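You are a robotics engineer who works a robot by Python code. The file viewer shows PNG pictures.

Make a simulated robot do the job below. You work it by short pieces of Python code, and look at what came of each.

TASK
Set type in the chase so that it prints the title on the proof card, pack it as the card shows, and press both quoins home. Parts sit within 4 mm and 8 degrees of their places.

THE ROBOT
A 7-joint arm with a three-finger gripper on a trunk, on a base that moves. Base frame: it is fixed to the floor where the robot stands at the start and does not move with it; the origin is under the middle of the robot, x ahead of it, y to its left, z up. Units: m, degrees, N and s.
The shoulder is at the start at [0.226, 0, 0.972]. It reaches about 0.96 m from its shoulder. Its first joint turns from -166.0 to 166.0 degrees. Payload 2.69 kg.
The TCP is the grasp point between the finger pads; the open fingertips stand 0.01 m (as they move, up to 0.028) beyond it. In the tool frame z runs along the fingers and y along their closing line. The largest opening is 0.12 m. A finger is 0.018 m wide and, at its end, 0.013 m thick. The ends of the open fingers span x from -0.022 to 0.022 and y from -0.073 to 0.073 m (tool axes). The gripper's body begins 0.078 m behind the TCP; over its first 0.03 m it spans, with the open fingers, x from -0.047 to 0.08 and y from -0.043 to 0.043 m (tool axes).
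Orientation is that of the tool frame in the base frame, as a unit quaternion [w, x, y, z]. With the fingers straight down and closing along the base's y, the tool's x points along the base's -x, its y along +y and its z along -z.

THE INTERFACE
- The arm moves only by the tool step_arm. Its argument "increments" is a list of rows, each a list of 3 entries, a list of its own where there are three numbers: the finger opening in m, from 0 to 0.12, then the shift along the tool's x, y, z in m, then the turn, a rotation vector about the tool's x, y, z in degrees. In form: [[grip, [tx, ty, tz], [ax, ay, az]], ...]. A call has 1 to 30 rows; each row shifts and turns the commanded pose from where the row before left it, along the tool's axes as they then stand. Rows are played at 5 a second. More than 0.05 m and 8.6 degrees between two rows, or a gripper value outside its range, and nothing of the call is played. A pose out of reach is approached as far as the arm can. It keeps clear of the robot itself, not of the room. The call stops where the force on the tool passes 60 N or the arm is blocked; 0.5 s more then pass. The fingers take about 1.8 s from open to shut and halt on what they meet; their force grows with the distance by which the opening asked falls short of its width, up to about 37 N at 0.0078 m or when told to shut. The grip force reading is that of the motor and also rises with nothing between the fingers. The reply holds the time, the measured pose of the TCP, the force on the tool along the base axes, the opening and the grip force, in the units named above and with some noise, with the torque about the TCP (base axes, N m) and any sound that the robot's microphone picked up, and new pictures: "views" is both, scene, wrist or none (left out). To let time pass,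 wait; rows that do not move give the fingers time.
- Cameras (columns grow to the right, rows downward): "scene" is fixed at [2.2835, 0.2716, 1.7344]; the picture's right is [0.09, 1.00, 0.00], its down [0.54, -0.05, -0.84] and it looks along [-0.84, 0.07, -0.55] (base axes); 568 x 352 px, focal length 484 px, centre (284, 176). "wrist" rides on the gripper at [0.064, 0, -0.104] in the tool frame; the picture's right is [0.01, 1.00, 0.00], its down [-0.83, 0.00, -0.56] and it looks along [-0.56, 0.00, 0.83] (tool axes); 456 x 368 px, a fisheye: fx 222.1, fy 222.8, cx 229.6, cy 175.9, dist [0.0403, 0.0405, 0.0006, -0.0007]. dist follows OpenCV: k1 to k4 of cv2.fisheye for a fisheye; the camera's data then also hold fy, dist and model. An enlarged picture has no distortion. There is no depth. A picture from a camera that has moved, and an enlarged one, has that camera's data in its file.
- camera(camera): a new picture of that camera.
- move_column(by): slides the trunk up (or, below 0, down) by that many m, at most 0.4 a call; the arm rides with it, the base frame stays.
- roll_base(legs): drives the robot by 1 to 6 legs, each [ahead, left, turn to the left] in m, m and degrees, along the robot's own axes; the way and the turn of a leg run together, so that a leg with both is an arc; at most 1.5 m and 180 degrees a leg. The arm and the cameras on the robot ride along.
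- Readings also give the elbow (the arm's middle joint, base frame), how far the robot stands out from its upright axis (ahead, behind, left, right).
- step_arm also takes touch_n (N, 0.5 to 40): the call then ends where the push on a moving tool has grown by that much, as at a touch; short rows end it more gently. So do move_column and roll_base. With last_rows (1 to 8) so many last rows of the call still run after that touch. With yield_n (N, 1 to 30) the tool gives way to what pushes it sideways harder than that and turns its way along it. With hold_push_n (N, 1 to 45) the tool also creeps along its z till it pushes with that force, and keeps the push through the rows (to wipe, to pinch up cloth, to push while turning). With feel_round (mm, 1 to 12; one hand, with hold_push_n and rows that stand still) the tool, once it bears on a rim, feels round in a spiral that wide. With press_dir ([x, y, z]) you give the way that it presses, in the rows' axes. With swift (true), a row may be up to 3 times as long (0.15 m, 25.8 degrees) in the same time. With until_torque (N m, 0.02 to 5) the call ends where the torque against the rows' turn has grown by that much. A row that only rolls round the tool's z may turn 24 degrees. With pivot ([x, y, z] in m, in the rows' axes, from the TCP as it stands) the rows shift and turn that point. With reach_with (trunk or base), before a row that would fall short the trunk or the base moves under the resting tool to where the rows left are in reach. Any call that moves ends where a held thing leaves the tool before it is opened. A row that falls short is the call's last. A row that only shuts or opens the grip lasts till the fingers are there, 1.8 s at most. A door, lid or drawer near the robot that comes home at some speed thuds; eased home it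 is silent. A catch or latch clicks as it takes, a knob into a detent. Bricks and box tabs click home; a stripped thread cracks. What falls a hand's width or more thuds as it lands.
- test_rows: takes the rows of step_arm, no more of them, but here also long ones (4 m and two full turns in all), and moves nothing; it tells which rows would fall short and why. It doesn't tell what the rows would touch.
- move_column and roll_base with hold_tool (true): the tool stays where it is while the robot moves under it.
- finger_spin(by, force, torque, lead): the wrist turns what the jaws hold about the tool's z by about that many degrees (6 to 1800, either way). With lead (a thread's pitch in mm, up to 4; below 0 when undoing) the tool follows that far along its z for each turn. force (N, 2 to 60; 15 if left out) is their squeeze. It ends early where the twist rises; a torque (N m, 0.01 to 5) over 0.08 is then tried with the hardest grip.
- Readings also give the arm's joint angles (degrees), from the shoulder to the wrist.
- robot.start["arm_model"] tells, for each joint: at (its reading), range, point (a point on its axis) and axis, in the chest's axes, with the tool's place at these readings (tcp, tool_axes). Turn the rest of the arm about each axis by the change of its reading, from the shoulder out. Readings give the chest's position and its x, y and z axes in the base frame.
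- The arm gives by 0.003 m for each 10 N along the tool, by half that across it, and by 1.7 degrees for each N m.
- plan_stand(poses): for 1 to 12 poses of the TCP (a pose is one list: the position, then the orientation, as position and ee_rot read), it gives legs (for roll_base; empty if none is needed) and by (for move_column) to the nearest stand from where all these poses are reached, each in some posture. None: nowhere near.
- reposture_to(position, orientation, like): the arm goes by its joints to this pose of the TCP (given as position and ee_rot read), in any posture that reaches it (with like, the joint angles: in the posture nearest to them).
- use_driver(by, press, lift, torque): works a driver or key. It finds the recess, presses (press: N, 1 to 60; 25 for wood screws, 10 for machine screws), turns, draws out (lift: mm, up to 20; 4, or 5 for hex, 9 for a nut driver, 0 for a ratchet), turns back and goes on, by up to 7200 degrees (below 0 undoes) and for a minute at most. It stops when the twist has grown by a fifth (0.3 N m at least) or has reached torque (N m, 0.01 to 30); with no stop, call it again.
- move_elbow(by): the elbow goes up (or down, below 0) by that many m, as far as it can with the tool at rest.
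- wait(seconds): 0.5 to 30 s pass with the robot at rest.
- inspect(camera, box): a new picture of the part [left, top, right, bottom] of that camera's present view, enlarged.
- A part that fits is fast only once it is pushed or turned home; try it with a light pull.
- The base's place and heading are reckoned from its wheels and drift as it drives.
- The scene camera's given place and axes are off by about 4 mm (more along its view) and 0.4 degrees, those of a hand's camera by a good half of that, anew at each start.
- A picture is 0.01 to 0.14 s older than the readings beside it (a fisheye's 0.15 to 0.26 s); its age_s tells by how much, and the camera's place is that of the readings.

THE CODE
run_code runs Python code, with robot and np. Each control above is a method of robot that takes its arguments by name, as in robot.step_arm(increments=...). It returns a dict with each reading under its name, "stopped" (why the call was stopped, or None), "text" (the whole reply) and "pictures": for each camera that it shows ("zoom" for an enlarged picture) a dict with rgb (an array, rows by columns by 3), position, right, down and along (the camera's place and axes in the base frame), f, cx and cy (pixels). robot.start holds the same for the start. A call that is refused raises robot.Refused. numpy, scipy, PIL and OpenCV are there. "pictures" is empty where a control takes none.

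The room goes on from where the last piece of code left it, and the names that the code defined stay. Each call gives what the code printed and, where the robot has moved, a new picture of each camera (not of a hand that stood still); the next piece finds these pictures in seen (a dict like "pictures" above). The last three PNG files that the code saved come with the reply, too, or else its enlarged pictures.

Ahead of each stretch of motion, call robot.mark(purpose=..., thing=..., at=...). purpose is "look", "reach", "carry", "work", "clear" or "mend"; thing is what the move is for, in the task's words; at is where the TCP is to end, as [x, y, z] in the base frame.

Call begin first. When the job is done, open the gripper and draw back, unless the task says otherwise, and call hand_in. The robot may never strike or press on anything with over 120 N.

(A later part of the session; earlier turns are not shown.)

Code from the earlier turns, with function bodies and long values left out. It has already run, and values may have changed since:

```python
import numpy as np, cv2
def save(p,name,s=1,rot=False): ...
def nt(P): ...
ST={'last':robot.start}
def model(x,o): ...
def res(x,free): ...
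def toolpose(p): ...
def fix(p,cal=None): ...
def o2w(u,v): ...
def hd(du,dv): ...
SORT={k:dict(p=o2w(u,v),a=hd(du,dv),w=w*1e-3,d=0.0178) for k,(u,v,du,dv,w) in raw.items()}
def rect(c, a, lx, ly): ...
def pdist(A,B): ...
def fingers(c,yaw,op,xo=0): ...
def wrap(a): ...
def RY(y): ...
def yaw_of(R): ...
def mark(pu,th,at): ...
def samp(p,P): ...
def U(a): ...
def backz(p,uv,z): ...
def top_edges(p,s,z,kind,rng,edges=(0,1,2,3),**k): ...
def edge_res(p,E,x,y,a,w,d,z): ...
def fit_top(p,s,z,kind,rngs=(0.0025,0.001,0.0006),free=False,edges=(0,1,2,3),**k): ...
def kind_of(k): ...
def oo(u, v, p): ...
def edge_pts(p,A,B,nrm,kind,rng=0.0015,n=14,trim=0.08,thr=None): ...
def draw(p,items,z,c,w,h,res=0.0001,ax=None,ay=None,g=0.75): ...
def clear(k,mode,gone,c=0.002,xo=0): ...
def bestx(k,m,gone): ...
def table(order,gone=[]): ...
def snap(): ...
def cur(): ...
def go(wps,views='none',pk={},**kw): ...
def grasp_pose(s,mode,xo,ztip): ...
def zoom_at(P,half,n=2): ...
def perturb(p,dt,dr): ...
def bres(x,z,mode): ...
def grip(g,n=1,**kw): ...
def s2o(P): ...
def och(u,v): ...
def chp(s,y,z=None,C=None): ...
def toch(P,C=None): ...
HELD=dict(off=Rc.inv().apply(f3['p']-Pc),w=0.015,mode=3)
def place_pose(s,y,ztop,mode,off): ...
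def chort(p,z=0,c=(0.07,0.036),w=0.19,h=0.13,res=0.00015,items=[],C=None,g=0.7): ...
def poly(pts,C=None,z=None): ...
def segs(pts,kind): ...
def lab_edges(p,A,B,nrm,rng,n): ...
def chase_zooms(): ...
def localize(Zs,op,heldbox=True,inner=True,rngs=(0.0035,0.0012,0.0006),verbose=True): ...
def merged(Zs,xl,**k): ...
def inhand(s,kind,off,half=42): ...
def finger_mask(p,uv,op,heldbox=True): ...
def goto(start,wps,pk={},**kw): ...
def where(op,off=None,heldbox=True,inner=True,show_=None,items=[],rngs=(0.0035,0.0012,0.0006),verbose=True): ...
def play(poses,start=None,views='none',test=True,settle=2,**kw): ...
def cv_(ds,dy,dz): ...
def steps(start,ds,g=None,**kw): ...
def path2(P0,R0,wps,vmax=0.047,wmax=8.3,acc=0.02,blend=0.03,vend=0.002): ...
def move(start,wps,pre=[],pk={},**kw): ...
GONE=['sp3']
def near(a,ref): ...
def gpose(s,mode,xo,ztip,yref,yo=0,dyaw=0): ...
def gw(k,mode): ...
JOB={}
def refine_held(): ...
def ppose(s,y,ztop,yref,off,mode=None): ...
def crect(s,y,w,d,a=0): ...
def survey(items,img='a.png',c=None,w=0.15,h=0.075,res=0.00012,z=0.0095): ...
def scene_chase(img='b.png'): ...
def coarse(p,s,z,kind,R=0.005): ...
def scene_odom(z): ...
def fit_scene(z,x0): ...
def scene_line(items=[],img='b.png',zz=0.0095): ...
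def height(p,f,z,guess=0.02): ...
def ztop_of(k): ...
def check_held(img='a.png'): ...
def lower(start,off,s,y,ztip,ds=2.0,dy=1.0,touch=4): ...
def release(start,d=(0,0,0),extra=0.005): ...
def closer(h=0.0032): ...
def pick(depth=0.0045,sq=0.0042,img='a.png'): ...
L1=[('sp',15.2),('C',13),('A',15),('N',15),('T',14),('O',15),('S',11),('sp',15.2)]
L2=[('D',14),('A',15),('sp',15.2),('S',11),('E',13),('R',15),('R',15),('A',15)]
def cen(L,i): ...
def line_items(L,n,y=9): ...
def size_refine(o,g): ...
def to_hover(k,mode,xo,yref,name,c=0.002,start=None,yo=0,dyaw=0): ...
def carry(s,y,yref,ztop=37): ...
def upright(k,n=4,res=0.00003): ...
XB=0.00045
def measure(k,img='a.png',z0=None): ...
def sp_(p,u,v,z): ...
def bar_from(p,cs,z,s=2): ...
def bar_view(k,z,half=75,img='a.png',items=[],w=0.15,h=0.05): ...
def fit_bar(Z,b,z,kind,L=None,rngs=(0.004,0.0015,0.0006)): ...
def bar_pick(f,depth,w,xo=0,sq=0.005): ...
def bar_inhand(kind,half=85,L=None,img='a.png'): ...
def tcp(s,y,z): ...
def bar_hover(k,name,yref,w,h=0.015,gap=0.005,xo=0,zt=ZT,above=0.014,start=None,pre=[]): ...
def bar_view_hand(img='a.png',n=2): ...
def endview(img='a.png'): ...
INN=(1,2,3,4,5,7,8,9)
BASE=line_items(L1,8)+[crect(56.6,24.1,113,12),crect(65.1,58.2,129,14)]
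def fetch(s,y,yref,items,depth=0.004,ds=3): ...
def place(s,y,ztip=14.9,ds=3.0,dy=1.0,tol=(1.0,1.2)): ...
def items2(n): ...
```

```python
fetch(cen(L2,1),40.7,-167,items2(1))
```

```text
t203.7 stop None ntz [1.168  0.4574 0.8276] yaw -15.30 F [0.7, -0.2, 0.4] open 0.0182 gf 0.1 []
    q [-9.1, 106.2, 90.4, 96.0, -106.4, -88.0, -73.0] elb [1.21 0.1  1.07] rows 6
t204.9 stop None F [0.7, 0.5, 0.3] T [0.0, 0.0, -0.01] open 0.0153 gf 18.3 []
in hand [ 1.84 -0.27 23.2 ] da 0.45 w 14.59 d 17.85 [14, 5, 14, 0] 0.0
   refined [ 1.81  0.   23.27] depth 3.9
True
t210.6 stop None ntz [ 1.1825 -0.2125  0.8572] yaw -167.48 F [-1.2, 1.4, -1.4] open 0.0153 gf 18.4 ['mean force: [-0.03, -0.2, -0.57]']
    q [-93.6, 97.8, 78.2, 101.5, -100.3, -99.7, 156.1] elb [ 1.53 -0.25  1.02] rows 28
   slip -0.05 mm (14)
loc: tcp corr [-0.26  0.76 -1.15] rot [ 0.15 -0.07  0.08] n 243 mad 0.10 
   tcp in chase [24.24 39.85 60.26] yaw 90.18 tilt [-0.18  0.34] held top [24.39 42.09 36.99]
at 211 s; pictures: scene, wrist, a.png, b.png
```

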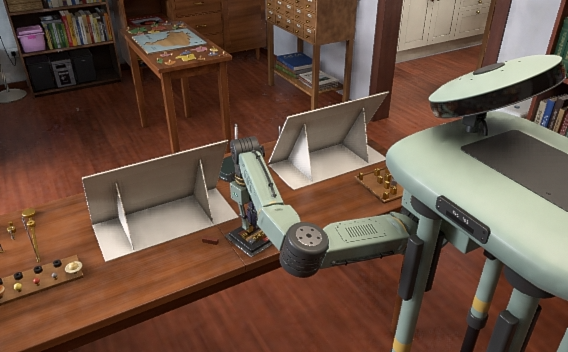

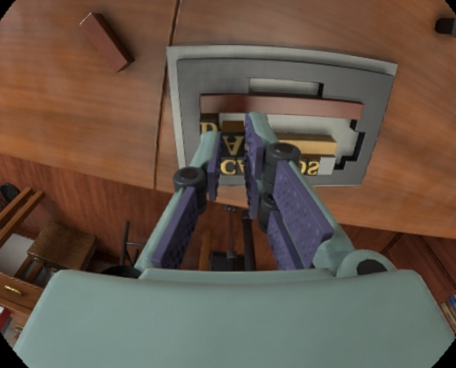

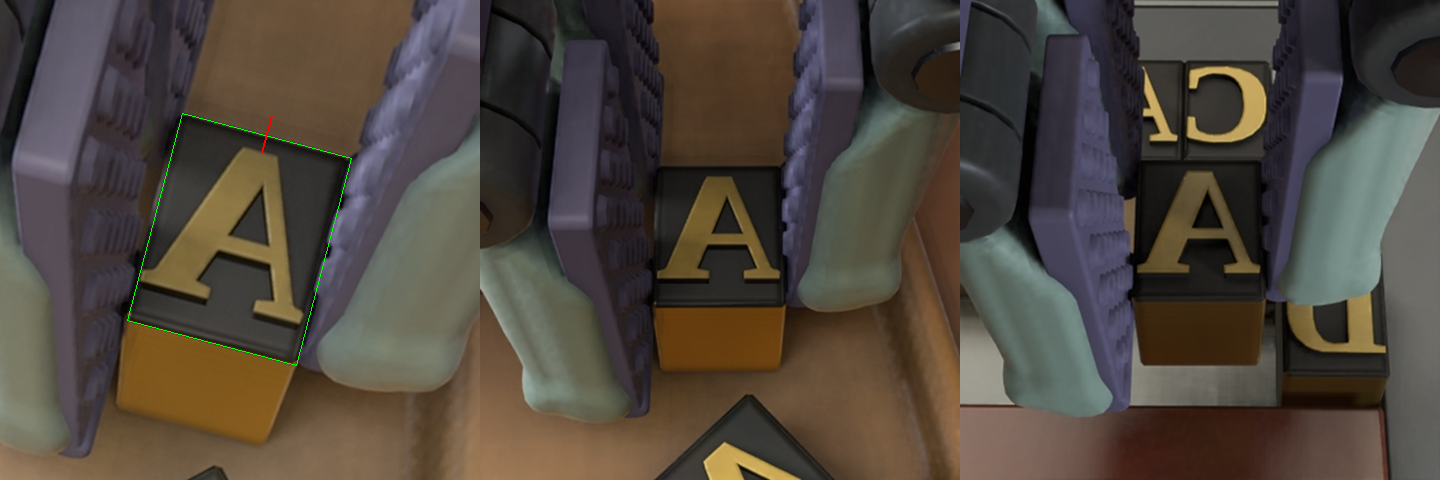

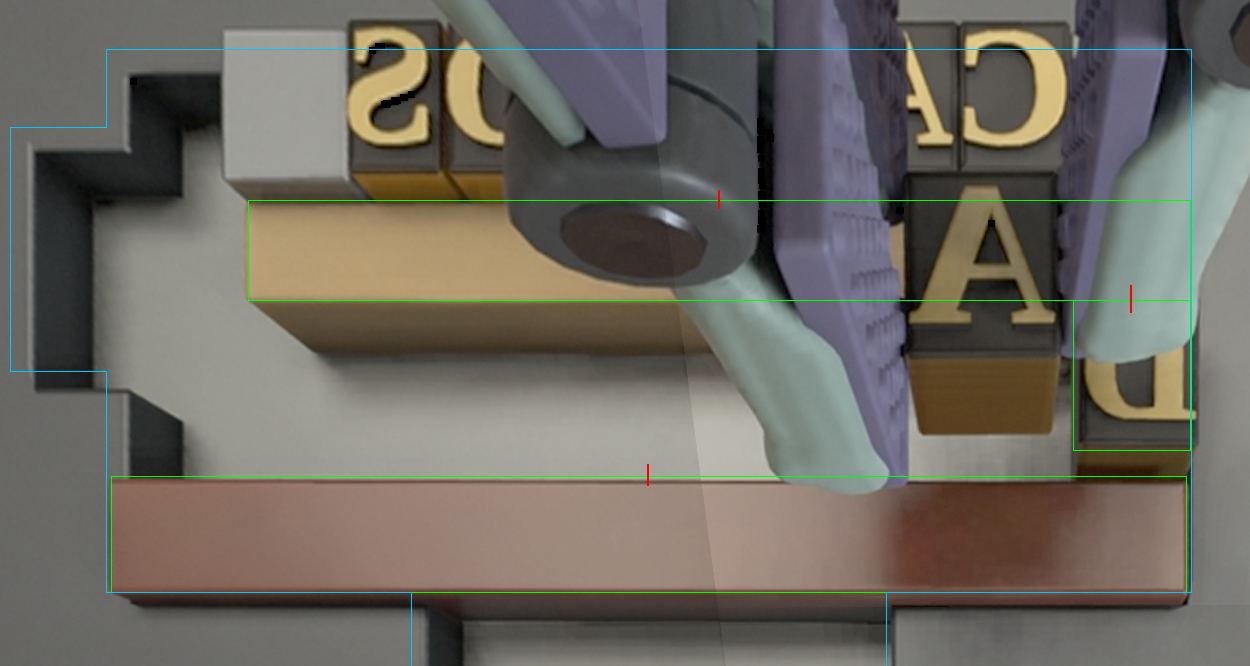

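```python
ok=place(cen(L2,1)-0.1,40.0,dy=0.7)
print(ok)
import inspect
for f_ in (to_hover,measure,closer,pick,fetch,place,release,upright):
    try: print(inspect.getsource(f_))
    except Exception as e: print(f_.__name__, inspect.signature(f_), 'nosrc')
print(L2,[cen(L2,i) for i in range(8)])
print({k:v for k,v in SORT.items() if k not in GONE})
```

```text
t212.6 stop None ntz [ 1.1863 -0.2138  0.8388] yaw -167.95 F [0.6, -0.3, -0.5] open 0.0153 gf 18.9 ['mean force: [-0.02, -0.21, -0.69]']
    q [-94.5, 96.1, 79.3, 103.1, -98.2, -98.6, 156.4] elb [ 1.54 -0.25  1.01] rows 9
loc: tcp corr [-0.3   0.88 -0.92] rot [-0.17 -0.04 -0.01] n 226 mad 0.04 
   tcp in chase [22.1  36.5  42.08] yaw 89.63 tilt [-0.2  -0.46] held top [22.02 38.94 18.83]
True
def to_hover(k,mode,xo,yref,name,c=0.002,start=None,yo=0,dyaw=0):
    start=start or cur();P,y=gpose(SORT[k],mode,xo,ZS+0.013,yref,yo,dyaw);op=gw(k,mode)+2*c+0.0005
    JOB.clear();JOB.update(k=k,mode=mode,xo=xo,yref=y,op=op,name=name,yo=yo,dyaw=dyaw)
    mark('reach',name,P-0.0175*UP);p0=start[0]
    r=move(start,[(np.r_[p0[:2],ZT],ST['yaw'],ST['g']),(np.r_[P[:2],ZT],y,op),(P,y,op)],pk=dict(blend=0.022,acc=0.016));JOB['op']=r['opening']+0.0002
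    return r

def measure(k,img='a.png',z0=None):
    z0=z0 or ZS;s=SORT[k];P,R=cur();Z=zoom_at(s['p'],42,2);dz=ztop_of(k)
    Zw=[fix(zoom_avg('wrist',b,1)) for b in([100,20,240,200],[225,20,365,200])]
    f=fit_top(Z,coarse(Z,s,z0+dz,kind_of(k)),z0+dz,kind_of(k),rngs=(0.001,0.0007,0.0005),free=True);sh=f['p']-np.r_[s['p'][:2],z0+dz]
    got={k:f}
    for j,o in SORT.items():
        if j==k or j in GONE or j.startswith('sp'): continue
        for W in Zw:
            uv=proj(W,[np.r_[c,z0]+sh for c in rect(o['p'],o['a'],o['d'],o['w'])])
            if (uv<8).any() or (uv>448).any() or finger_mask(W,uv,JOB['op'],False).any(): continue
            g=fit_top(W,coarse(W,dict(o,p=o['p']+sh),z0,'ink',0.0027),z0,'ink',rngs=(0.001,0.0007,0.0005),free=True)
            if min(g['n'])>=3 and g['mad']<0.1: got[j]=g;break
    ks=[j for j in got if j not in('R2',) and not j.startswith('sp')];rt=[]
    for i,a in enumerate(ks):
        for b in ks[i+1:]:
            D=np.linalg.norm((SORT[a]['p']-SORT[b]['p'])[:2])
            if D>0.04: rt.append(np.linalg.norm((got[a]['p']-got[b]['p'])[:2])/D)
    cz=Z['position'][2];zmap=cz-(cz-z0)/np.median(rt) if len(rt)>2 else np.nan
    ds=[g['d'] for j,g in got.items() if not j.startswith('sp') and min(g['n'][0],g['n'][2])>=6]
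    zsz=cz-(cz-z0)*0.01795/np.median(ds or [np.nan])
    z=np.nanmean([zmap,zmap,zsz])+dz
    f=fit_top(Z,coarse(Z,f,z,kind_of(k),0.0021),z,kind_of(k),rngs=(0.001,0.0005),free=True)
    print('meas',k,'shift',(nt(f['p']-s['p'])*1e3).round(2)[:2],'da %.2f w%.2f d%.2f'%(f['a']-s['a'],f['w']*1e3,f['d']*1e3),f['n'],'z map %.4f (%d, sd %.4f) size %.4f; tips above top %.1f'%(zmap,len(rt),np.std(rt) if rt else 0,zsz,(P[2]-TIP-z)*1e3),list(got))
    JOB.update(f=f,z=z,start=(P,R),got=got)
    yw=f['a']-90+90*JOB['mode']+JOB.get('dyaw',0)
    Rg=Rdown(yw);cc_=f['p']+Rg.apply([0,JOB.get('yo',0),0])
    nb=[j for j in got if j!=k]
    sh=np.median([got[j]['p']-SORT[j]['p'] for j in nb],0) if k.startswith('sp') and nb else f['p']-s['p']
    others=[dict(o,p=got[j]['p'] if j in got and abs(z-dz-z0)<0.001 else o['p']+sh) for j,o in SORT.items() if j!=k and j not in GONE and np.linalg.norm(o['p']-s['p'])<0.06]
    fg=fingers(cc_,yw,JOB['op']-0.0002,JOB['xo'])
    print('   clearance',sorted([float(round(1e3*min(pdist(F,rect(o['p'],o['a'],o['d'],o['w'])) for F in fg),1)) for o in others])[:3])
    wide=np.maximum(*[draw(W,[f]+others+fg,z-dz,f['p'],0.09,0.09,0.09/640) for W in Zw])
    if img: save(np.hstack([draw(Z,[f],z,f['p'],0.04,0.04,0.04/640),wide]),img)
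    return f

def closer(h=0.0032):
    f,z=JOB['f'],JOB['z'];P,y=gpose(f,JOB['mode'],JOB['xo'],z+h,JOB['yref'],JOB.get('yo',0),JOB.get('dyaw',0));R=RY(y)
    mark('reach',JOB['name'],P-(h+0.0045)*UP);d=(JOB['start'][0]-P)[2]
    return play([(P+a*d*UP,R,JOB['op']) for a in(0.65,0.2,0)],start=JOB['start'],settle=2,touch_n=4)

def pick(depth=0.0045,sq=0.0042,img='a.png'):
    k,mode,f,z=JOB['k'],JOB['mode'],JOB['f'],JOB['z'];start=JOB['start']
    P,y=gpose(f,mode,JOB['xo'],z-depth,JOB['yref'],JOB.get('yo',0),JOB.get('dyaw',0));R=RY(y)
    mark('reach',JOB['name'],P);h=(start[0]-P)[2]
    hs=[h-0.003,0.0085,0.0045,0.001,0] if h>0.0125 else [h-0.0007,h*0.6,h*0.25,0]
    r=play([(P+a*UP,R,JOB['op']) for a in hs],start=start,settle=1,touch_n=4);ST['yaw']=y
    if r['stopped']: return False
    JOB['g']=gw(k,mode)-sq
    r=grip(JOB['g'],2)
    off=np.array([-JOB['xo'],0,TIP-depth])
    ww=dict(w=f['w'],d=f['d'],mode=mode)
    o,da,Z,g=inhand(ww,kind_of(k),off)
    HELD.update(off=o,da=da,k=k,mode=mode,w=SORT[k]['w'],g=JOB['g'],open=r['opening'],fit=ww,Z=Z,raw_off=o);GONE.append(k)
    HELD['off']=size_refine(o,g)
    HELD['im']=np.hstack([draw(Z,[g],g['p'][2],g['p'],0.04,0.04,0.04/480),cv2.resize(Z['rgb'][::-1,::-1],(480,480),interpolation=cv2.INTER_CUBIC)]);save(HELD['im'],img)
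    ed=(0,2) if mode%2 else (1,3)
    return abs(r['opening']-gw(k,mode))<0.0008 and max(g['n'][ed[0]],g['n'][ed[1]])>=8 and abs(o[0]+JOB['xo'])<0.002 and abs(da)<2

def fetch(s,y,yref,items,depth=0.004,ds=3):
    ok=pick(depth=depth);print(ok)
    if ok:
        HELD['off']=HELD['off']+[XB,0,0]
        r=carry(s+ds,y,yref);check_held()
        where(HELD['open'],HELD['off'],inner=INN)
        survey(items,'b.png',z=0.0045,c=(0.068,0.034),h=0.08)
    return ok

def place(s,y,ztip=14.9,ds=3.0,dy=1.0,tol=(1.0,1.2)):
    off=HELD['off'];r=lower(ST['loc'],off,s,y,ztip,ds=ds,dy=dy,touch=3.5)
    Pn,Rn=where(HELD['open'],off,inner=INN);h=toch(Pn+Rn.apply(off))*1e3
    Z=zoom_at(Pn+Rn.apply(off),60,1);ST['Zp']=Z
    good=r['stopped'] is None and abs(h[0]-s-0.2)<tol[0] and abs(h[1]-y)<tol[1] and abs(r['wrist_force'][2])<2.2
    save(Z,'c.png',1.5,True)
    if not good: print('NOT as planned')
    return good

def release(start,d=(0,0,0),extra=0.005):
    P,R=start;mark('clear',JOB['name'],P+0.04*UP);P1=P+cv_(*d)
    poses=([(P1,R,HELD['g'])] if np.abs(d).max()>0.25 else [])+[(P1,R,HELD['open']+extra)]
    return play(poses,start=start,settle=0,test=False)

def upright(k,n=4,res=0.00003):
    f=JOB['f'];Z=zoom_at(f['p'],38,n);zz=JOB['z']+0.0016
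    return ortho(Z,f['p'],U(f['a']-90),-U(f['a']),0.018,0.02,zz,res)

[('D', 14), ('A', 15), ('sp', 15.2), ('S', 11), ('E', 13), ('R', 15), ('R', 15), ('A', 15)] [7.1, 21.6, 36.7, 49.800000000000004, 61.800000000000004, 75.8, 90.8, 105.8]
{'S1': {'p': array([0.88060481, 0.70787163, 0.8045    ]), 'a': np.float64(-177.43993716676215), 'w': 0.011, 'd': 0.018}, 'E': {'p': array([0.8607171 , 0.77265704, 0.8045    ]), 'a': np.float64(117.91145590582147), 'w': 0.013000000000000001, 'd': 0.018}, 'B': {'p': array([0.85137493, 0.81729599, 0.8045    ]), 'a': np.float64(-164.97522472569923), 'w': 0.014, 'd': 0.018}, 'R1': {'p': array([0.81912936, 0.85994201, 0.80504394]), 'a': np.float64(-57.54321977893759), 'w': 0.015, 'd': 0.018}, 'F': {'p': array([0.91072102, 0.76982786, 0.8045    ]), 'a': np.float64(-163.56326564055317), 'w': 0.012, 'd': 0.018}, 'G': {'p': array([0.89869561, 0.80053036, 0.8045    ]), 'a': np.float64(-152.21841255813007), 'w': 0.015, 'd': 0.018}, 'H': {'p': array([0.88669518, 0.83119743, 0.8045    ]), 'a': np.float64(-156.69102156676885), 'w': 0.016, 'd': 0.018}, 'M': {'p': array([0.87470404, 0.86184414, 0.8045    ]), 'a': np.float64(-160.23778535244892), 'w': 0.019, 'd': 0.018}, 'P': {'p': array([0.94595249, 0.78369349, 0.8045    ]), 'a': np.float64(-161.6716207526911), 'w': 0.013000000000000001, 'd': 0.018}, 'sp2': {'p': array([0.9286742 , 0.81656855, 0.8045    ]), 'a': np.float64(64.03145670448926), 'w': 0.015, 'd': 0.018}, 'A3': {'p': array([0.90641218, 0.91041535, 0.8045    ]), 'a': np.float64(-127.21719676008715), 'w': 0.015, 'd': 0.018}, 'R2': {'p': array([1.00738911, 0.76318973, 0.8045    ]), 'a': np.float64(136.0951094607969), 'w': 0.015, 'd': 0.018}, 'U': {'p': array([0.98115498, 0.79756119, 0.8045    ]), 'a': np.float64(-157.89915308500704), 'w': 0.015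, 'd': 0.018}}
at 213 s; pictures: scene, wrist, c.png
```

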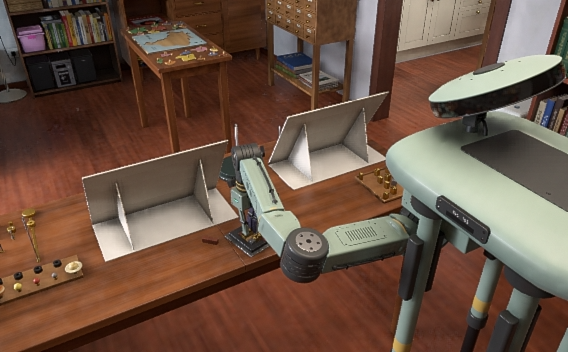

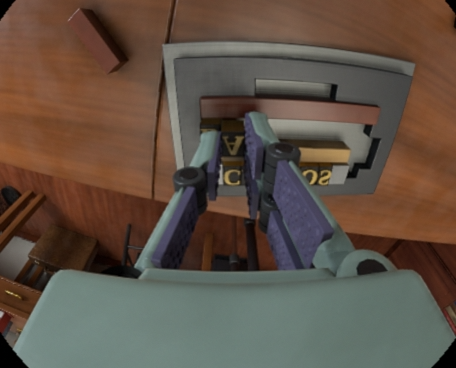

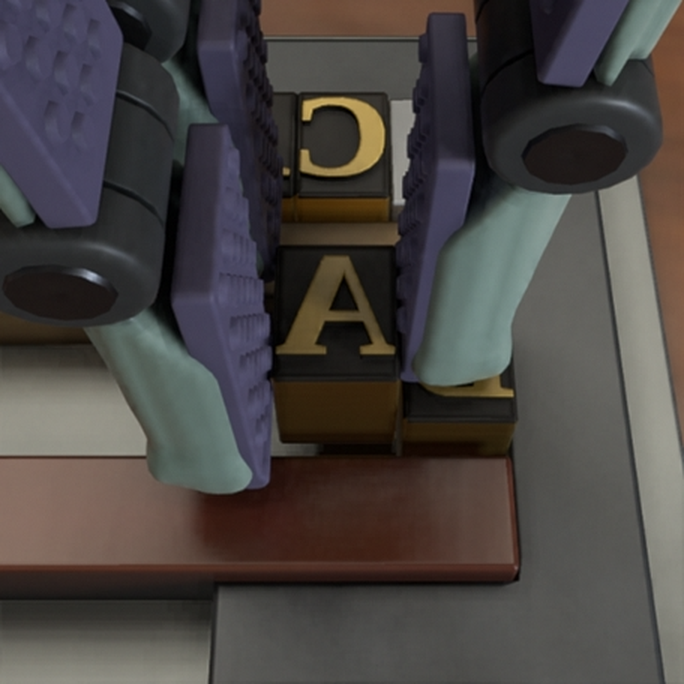

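```python
release(ST['loc'])
to_hover('sp2',0,-0.0015,-226,'space',c=0.002,dyaw=6)
measure('sp2')
scene_line(items2(2),zz=0.01)
```

```text
t213.4 stop None ntz [ 1.1876 -0.2152  0.8381] yaw -167.97 F [-0.3, 1.0, -0.5] open 0.0205 gf 0.1 ['mean force: [-0.28, 0.08, -0.17]']
    q [-94.4, 96.2, 79.4, 103.1, -98.1, -98.8, 156.4] elb [ 1.54 -0.25  1.01] rows 1
t218.1 stop None ntz [1.181 0.359 0.846] yaw 135.85 F [-0.3, -0.3, 0.5] open 0.0221 gf 0.1 ['mean force: [-0.02, -0.02, -0.19]']
    q [-25.3, 104.4, 82.7, 110.7, -105.9, -91.6, 135.9] elb [1.23 0.   1.06] rows 22
meas sp2 shift [-0.27 -2.71] da -0.08 w14.07 d17.43 [14, 14, 14, 14] z map 0.8054 (24, sd 0.0014) size 0.8056; tips above top 14.8 ['sp2', 'S1', 'E', 'B', 'F', 'G', 'H', 'M', 'A3']
   clearance [3.7, 5.6, 15.6]
at 218 s; pictures: scene, wrist, a.png, b.png
```

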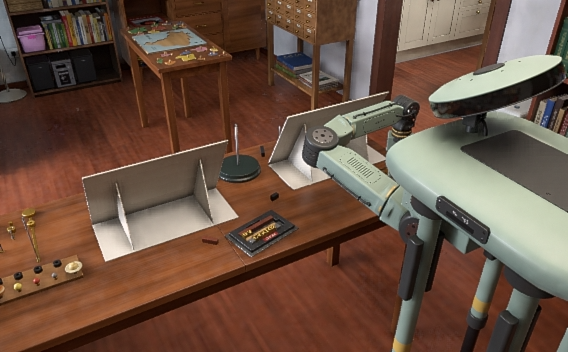

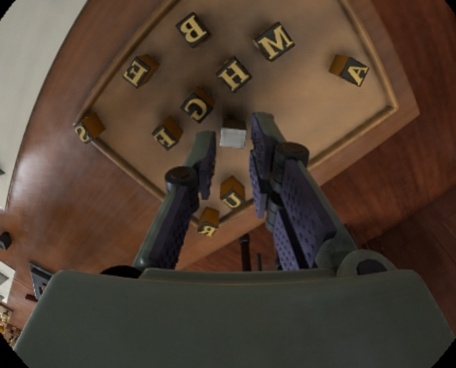

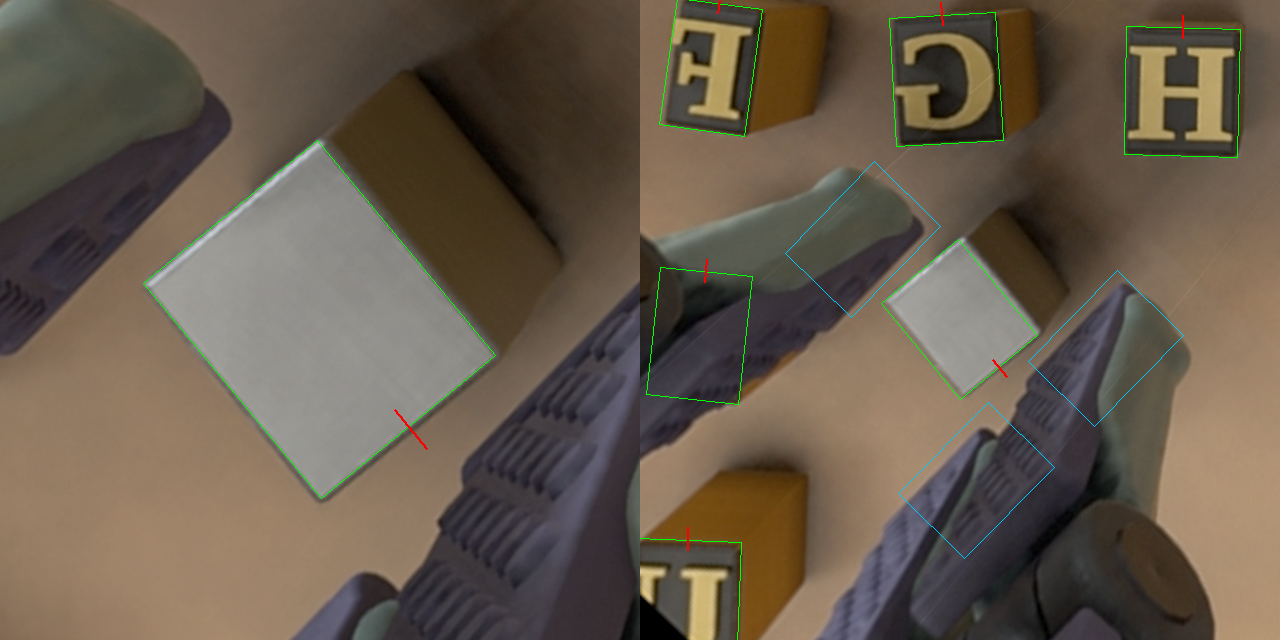

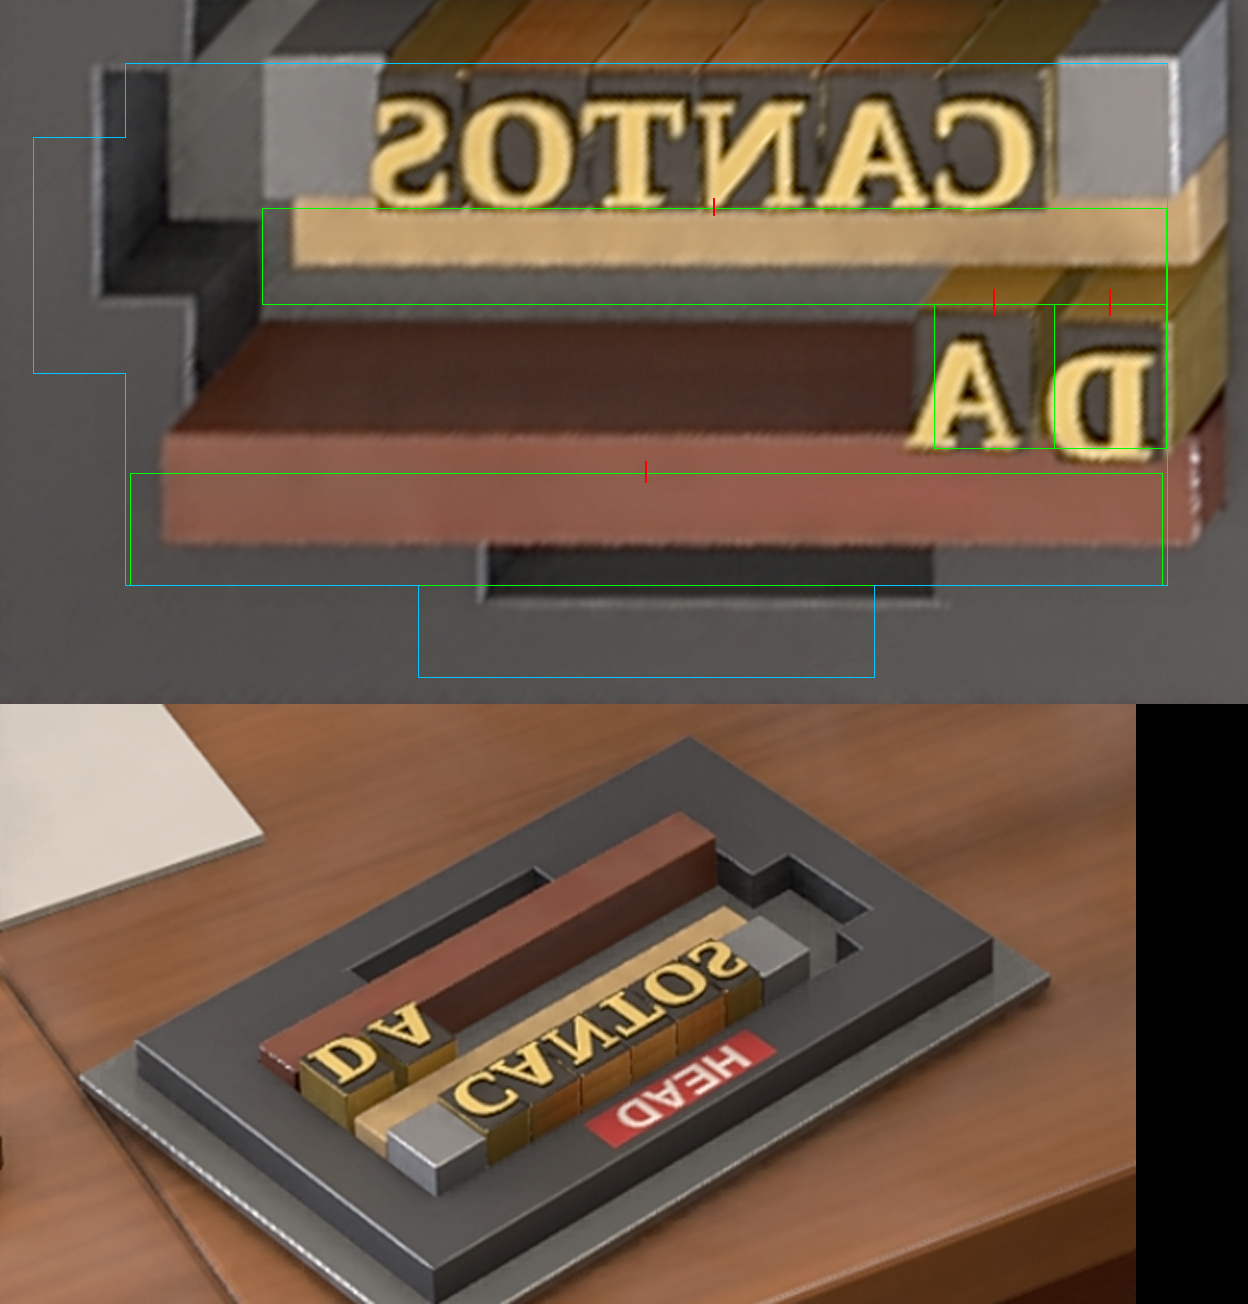

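```python
f=JOB['f'];got=JOB['got'];s=SORT['sp2']
sh=np.median([got[j]['p']-SORT[j]['p'] for j in got if j!='sp2'],0);print(nt(sh)*1e3,{j:(nt(got[j]['p']-SORT[j]['p'])*1e3).round(1)[:2] for j in got})
oth={j:dict(o,p=got[j]['p'] if j in got else o['p']+sh) for j,o in SORT.items() if j in('G','U','P','H','F')}
for dy_ in (0,2,4,6):
  for xo in (-0.003,-0.0015,0,0.0015):
    yw=f['a']-90+dy_;fg=fingers(f['p'],yw,0.0219,xo)
    print(dy_,xo,{j:round(1e3*min(pdist(F,rect(o['p'],o['a'],o['d'],o['w'])) for F in fg),1) for j,o in oth.items()})
print(L1)
```

```text
[-0.1556044  -2.19259524  0.        ] {'sp2': array([ 0., -3.]), 'S1': array([-0.4, -2.6]), 'E': array([-0.3, -2.3]), 'B': array([-0.3, -2. ]), 'F': array([-0.1, -2.5]), 'G': array([-0.1, -2.3]), 'H': array([-0.1, -2.1]), 'M': array([-0.1, -1.9]), 'A3': array([ 0.4, -1.6])}
0 -0.003 {'F': np.float64(15.2), 'G': np.float64(2.7), 'H': np.float64(19.5), 'P': np.float64(6.7), 'U': np.float64(18.6)}
0 -0.0015 {'F': np.float64(15.2), 'G': np.float64(1.2), 'H': np.float64(18.5), 'P': np.float64(8.2), 'U': np.float64(20.1)}
0 0 {'F': np.float64(15.2), 'G': np.float64(0.2), 'H': np.float64(17.6), 'P': np.float64(9.7), 'U': np.float64(21.6)}
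0 0.0015 {'F': np.float64(15.2), 'G': np.float64(-0.7), 'H': np.float64(16.6), 'P': np.float64(11.2), 'U': np.float64(23.1)}
2 -0.003 {'F': np.float64(15.4), 'G': np.float64(3.5), 'H': np.float64(18.8), 'P': np.float64(5.8), 'U': np.float64(18.9)}
2 -0.0015 {'F': np.float64(15.4), 'G': np.float64(2.0), 'H': np.float64(17.7), 'P': np.float64(7.3), 'U': np.float64(20.2)}
2 0 {'F': np.float64(15.4), 'G': np.float64(0.5), 'H': np.float64(16.7), 'P': np.float64(8.8), 'U': np.float64(21.7)}
2 0.0015 {'F': np.float64(15.4), 'G': np.float64(-0.5), 'H': np.float64(15.7), 'P': np.float64(10.3), 'U': np.float64(23.2)}
4 -0.003 {'F': np.float64(15.6), 'G': np.float64(4.4), 'H': np.float64(18.0), 'P': np.float64(5.0), 'U': np.float64(19.8)}
4 -0.0015 {'F': np.float64(15.6), 'G': np.float64(2.9), 'H': np.float64(17.0), 'P': np.float64(6.5), 'U': np.float64(20.8)}
4 0 {'F': np.float64(15.6), 'G': np.float64(1.4), 'H': np.float64(15.9), 'P': np.float64(8.0), 'U': np.float64(21.9)}
4 0.0015 {'F': np.float64(15.6), 'G': np.float64(-0.1), 'H': np.float64(14.9), 'P': np.float64(9.5), 'U': np.float64(23.3)}
6 -0.003 {'F': np.float64(15.7), 'G': np.float64(5.2), 'H': np.float64(17.3), 'P': np.float64(4.1), 'U': np.float64(20.7)}
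6 -0.0015 {'F': np.float64(15.7), 'G': np.float64(3.7), 'H': np.float64(16.2), 'P': np.float64(5.6), 'U': np.float64(21.7)}
6 0 {'F': np.float64(15.7), 'G': np.float64(2.2), 'H': np.float64(15.1), 'P': np.float64(7.1), 'U': np.float64(22.7)}
6 0.0015 {'F': np.float64(15.7), 'G': np.float64(0.7), 'H': np.float64(14.0), 'P': np.float64(8.6), 'U': np.float64(23.7)}
[('sp', 15.2), ('C', 13), ('A', 15), ('N', 15), ('T', 14), ('O', 15), ('S', 11), ('sp', 15.2)]
at 218 s; pictures: none, as the robot has not moved
```

```python
JOB['dyaw']=5
closer()
measure('sp2')
print('piece in tool',(JOB['start'][1].inv().apply(JOB['f']['p']-JOB['start'][0])*1e3).round(2))
```

```text
t219.3 stop None ntz [1.1841 0.356  0.8337] yaw 134.55 F [-0.8, 0.1, -0.1] open 0.0221 gf 0.0 ['mean force: [-0.56, 0.49, -0.08]']
    q [-25.8, 103.2, 83.5, 112.0, -104.6, -91.0, 136.6] elb [ 1.23 -0.    1.06] rows 5
meas sp2 shift [ 0.45 -2.89] da -0.08 w14.06 d17.28 [14, 14, 14, 14] z map 0.8052 (12, sd 0.0012) size 0.8054; tips above top 2.8 ['sp2', 'E', 'F', 'G', 'H', 'M', 'A3']
   clearance [3.3, 6.1, 15.6]
piece in tool [ 1.2   0.43 29.96]
at 219 s; pictures: scene, wrist, a.png
```

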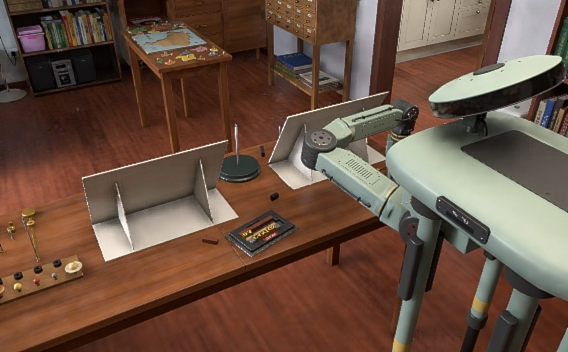

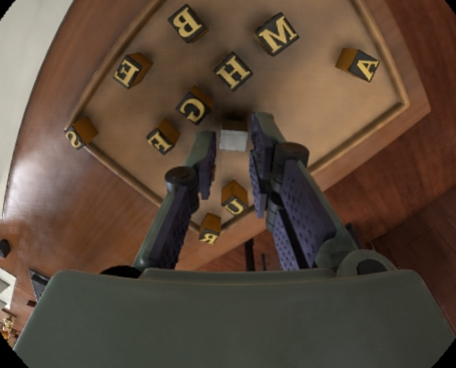

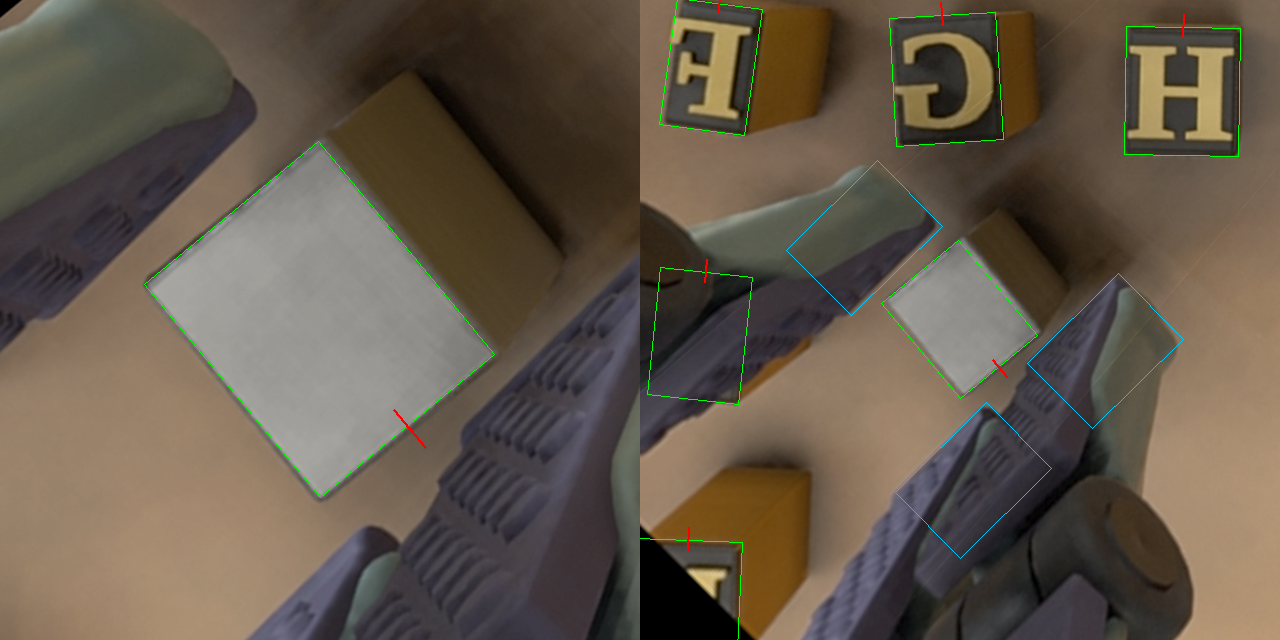

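```python
ok=pick(depth=0.0043);print(ok,HELD['open'],HELD['off'],HELD['da'])
```

```text
t220.6 stop None ntz [1.1851 0.3563 0.8265] yaw 134.68 F [-0.5, 0.1, 0.1] open 0.0221 gf 0.0 []
    q [-25.9, 102.5, 83.9, 112.3, -103.9, -90.5, 136.6] elb [ 1.22 -0.    1.05] rows 5
t221.6 stop None F [-0.3, -0.2, -0.2] T [-0.02, 0.03, -0.03] open 0.0178 gf 17.6 []
in hand [ 0.92 -0.14 22.9 ] da 0.86 w 14.03 d 17.26 [14, 14, 14, 14] 0.0
   refined [ 0.87  0.   23.02] depth 4.2
True 0.0178 [0.00086579 0.         0.02301777] 0.8638838426795701
at 222 s; pictures: scene, wrist, a.png
```

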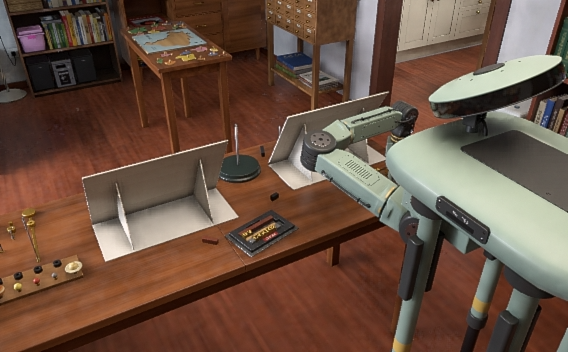

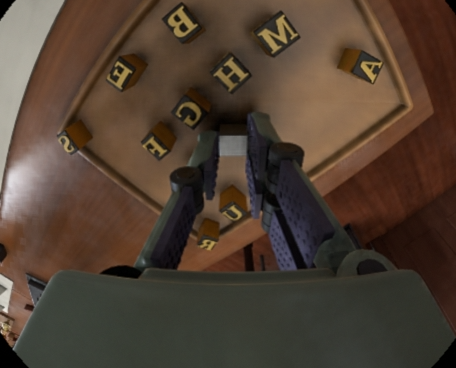

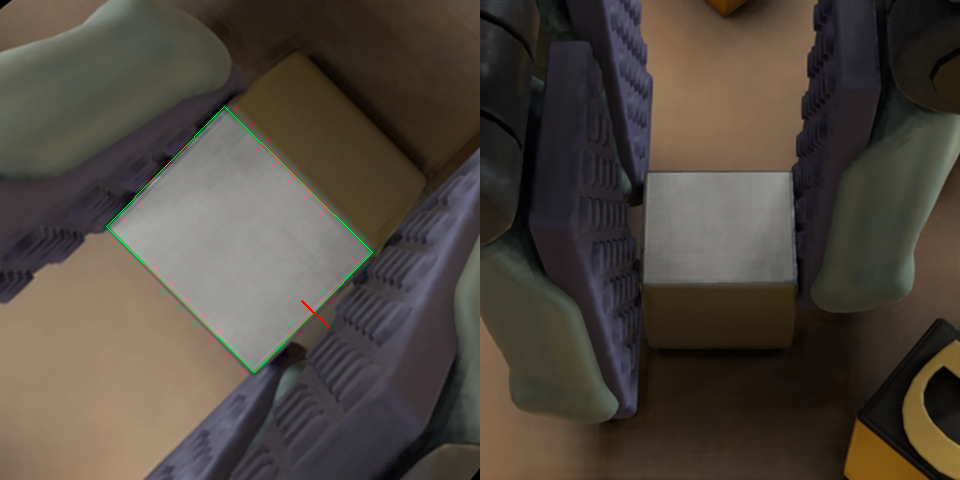

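```python
HELD['mode']=2;HELD['fit']['mode']=2;HELD['off']=HELD['off']+[XB,0,0]
r=carry(cen(L2,2)+5,40.7,-77);check_held()
where(HELD['open'],HELD['off'],inner=INN)
survey(items2(2),'b.png',z=0.01,c=(0.068,0.034),h=0.08)
```

```text
t227.2 stop None ntz [ 1.1759 -0.1953  0.8554] yaw -77.84 F [-0.3, -0.6, -0.6] open 0.0178 gf 17.7 ['mean force: [-0.04, -0.31, -0.69]']
    q [-93.7, 108.3, 85.9, 102.8, -108.6, -89.8, 66.4] elb [ 1.53 -0.24  1.08] rows 28
   slip 0.50 mm (14)
loc: tcp corr [-0.56  0.09 -1.19] rot [-0.09  0.13  0.08] n 181 mad 0.06 
   tcp in chase [42.07 41.88 58.36] yaw 179.83 tilt [-0.23 -0.21] held top [40.74 42.01 35.34]
at 227 s; pictures: scene, wrist, a.png, b.png
```

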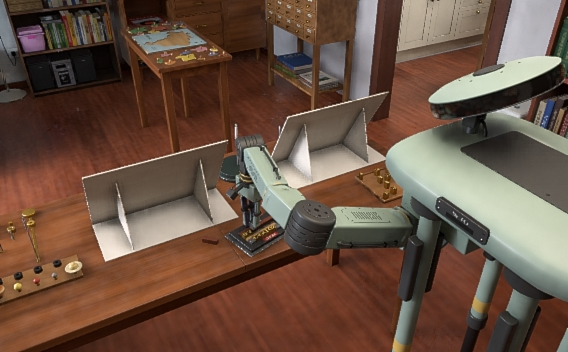

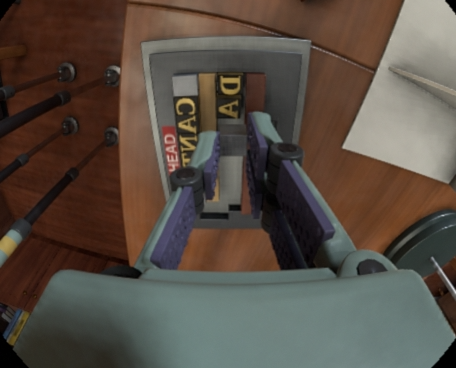

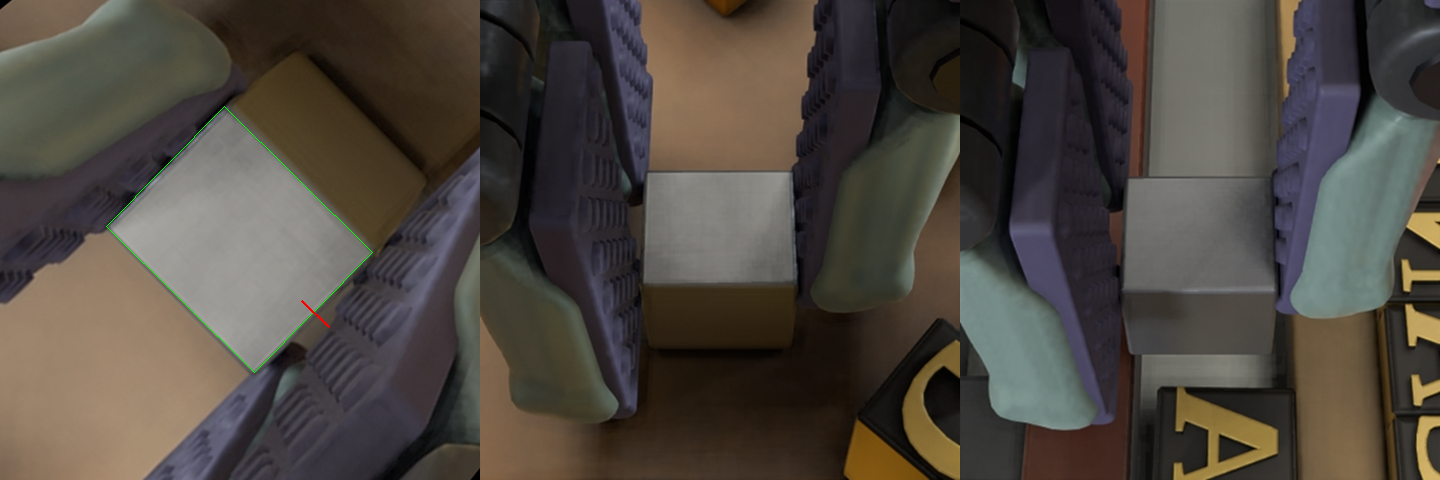

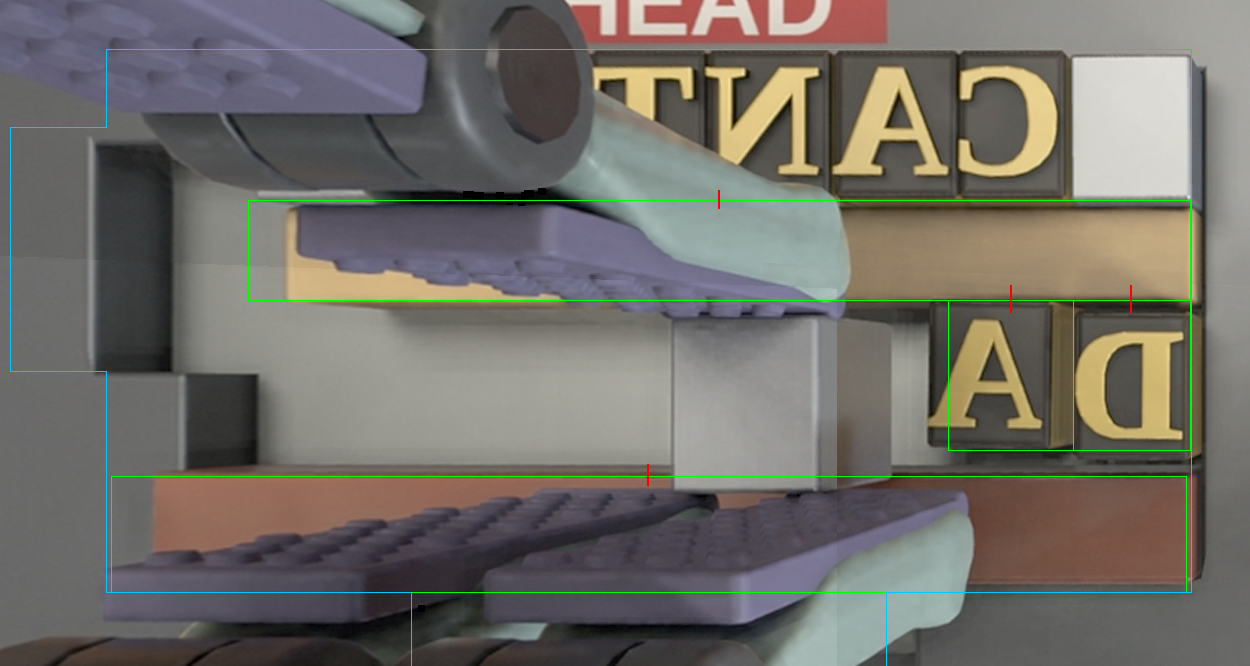

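```python
ok=place(cen(L2,2)-0.2,40.3,ds=4.6,dy=0.4);print(ok)
survey(items2(3),'b.png',z=0.01,c=(0.068,0.034),h=0.08)
```

```text
t229.4 stop None ntz [ 1.1794 -0.1969  0.8388] yaw -77.49 F [0.4, 0.3, 0.2] open 0.0178 gf 17.7 ['mean force: [-0.14, -0.4, -0.59]']
    q [-93.9, 107.3, 87.5, 103.6, -107.4, -88.6, 66.1] elb [ 1.54 -0.24  1.08] rows 10
loc: tcp corr [-0.51  0.9  -0.65] rot [-0.1   0.05 -0.04] n 153 mad 0.09 
   tcp in chase [39.81 39.62 42.33] yaw -179.94 tilt [ 0.21 -0.04] held top [38.43 39.56 19.31]
NOT as planned
False
at 229 s; pictures: scene, wrist, c.png, b.png
```

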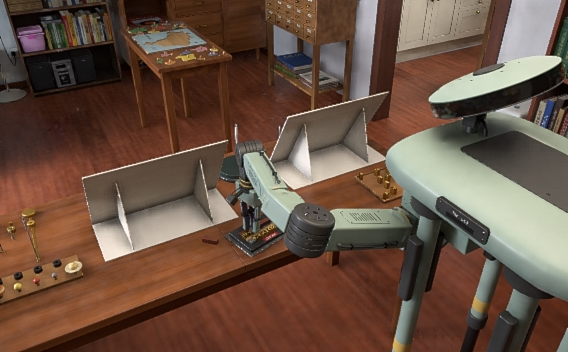

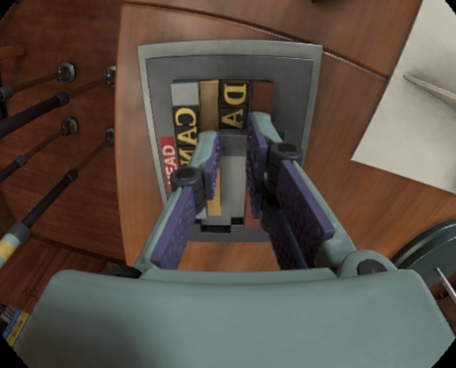

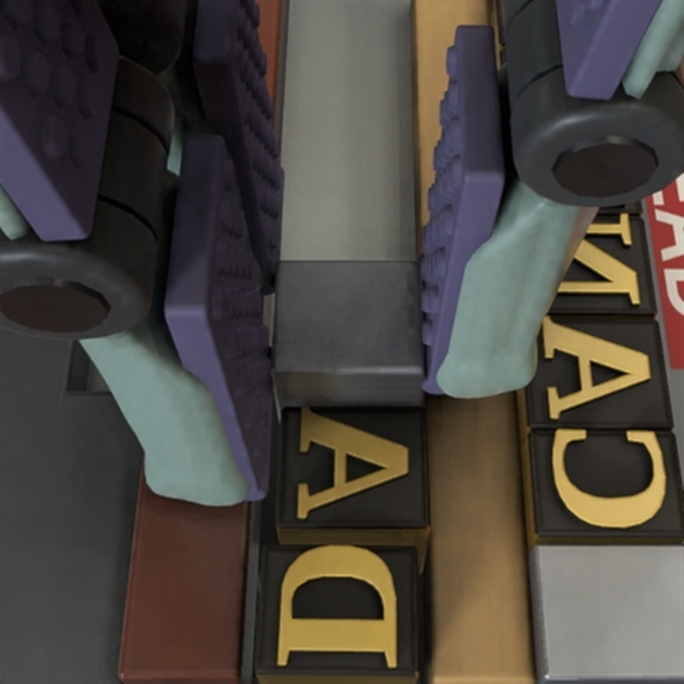

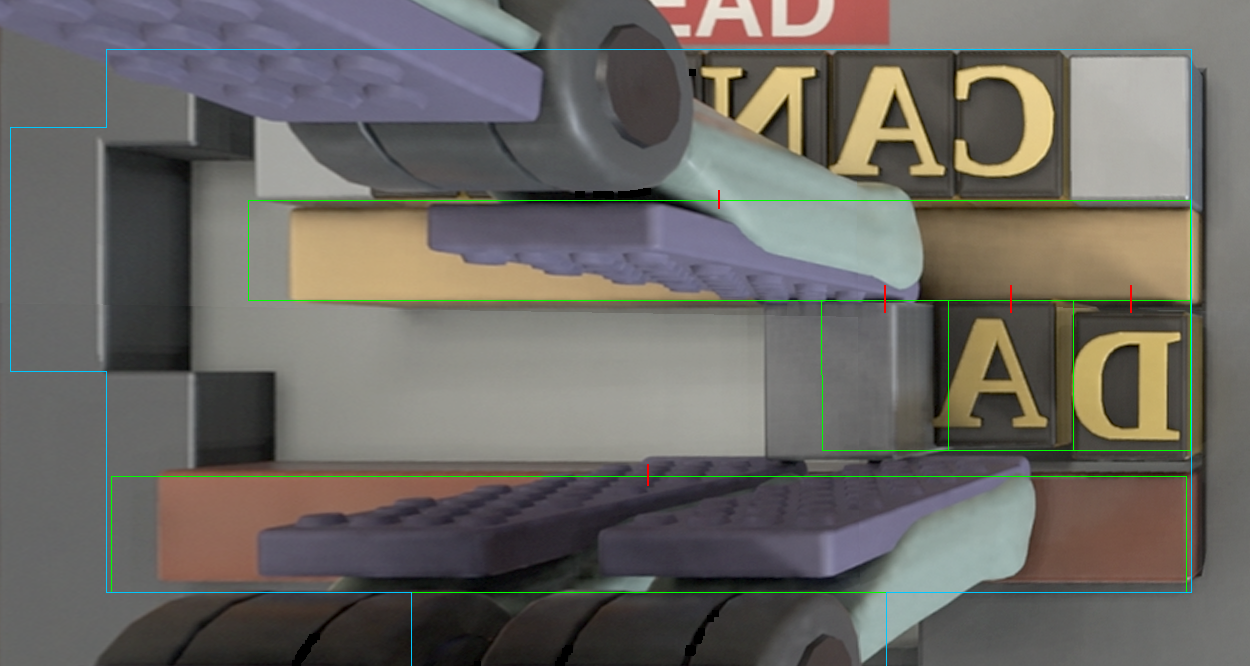

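```python
P,R=ST['loc'];mark('carry','space',P+cv_(-2.2,0.3,0))
r=play([(P+cv_(-1.4,0.2,0),R,HELD['g']),(P+cv_(-2.2,0.3,0),R,HELD['g'])],start=ST['loc'],settle=1,touch_n=4)
Pn,Rn=where(HELD['open'],HELD['off'],inner=INN)
survey(items2(3),'c.png',z=0.01,c=(0.068,0.034),h=0.08)
h=toch(Pn+Rn.apply(HELD['off']))*1e3
if h[0]<37.6:
    release(ST['loc'])
    to_hover('S1',1,-0.001,-22,'S')
    measure('S1')
    save(upright('S1'),'c.png')
    scene_line(items2(3),zz=0.01)
```

```text
t230.2 stop None ntz [ 1.1781 -0.2005  0.84  ] yaw -77.44 F [-0.8, 0.8, -1.2] open 0.0178 gf 17.5 []
    q [-93.9, 107.2, 87.5, 103.2, -107.4, -88.8, 66.5] elb [ 1.54 -0.24  1.07] rows 3
loc: tcp corr [ 1.   -0.43 -1.58] rot [-0.14 -0.11 -0.14] n 151 mad 0.06 
   tcp in chase [38.07 40.32 42.67] yaw -179.98 tilt [ 0.34 -0.02] held top [36.66 40.22 19.66]
t230.8 stop None ntz [ 1.1782 -0.2007  0.8401] yaw -77.43 F [0.3, 0.0, 0.2] open 0.0231 gf 0.4 ['mean force: [-0.14, 0.36, -0.39]']
    q [-93.9, 107.2, 87.5, 103.2, -107.4, -88.8, 66.4] elb [ 1.54 -0.24  1.07] rows 1
t235.0 stop None ntz [1.0946 0.2823 0.8435] yaw -22.10 F [-0.3, -0.6, 0.5] open 0.0156 gf 0.0 ['mean force: [-0.41, 0.31, -0.46]']
    q [-33.7, 106.3, 86.7, 101.9, -106.7, -90.0, -48.1] elb [ 1.25 -0.05  1.07] rows 20
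meas S1 shift [-1.91 -0.46] da 0.06 w10.57 d17.87 [14, 11, 14, 13] z map 0.8052 (13, sd 0.0018) size 0.8052; tips above top 11.1 ['S1', 'E', 'B', 'F', 'G', 'P']
   clearance []
at 235 s; pictures: scene, wrist, a.png, c.png, b.png
```

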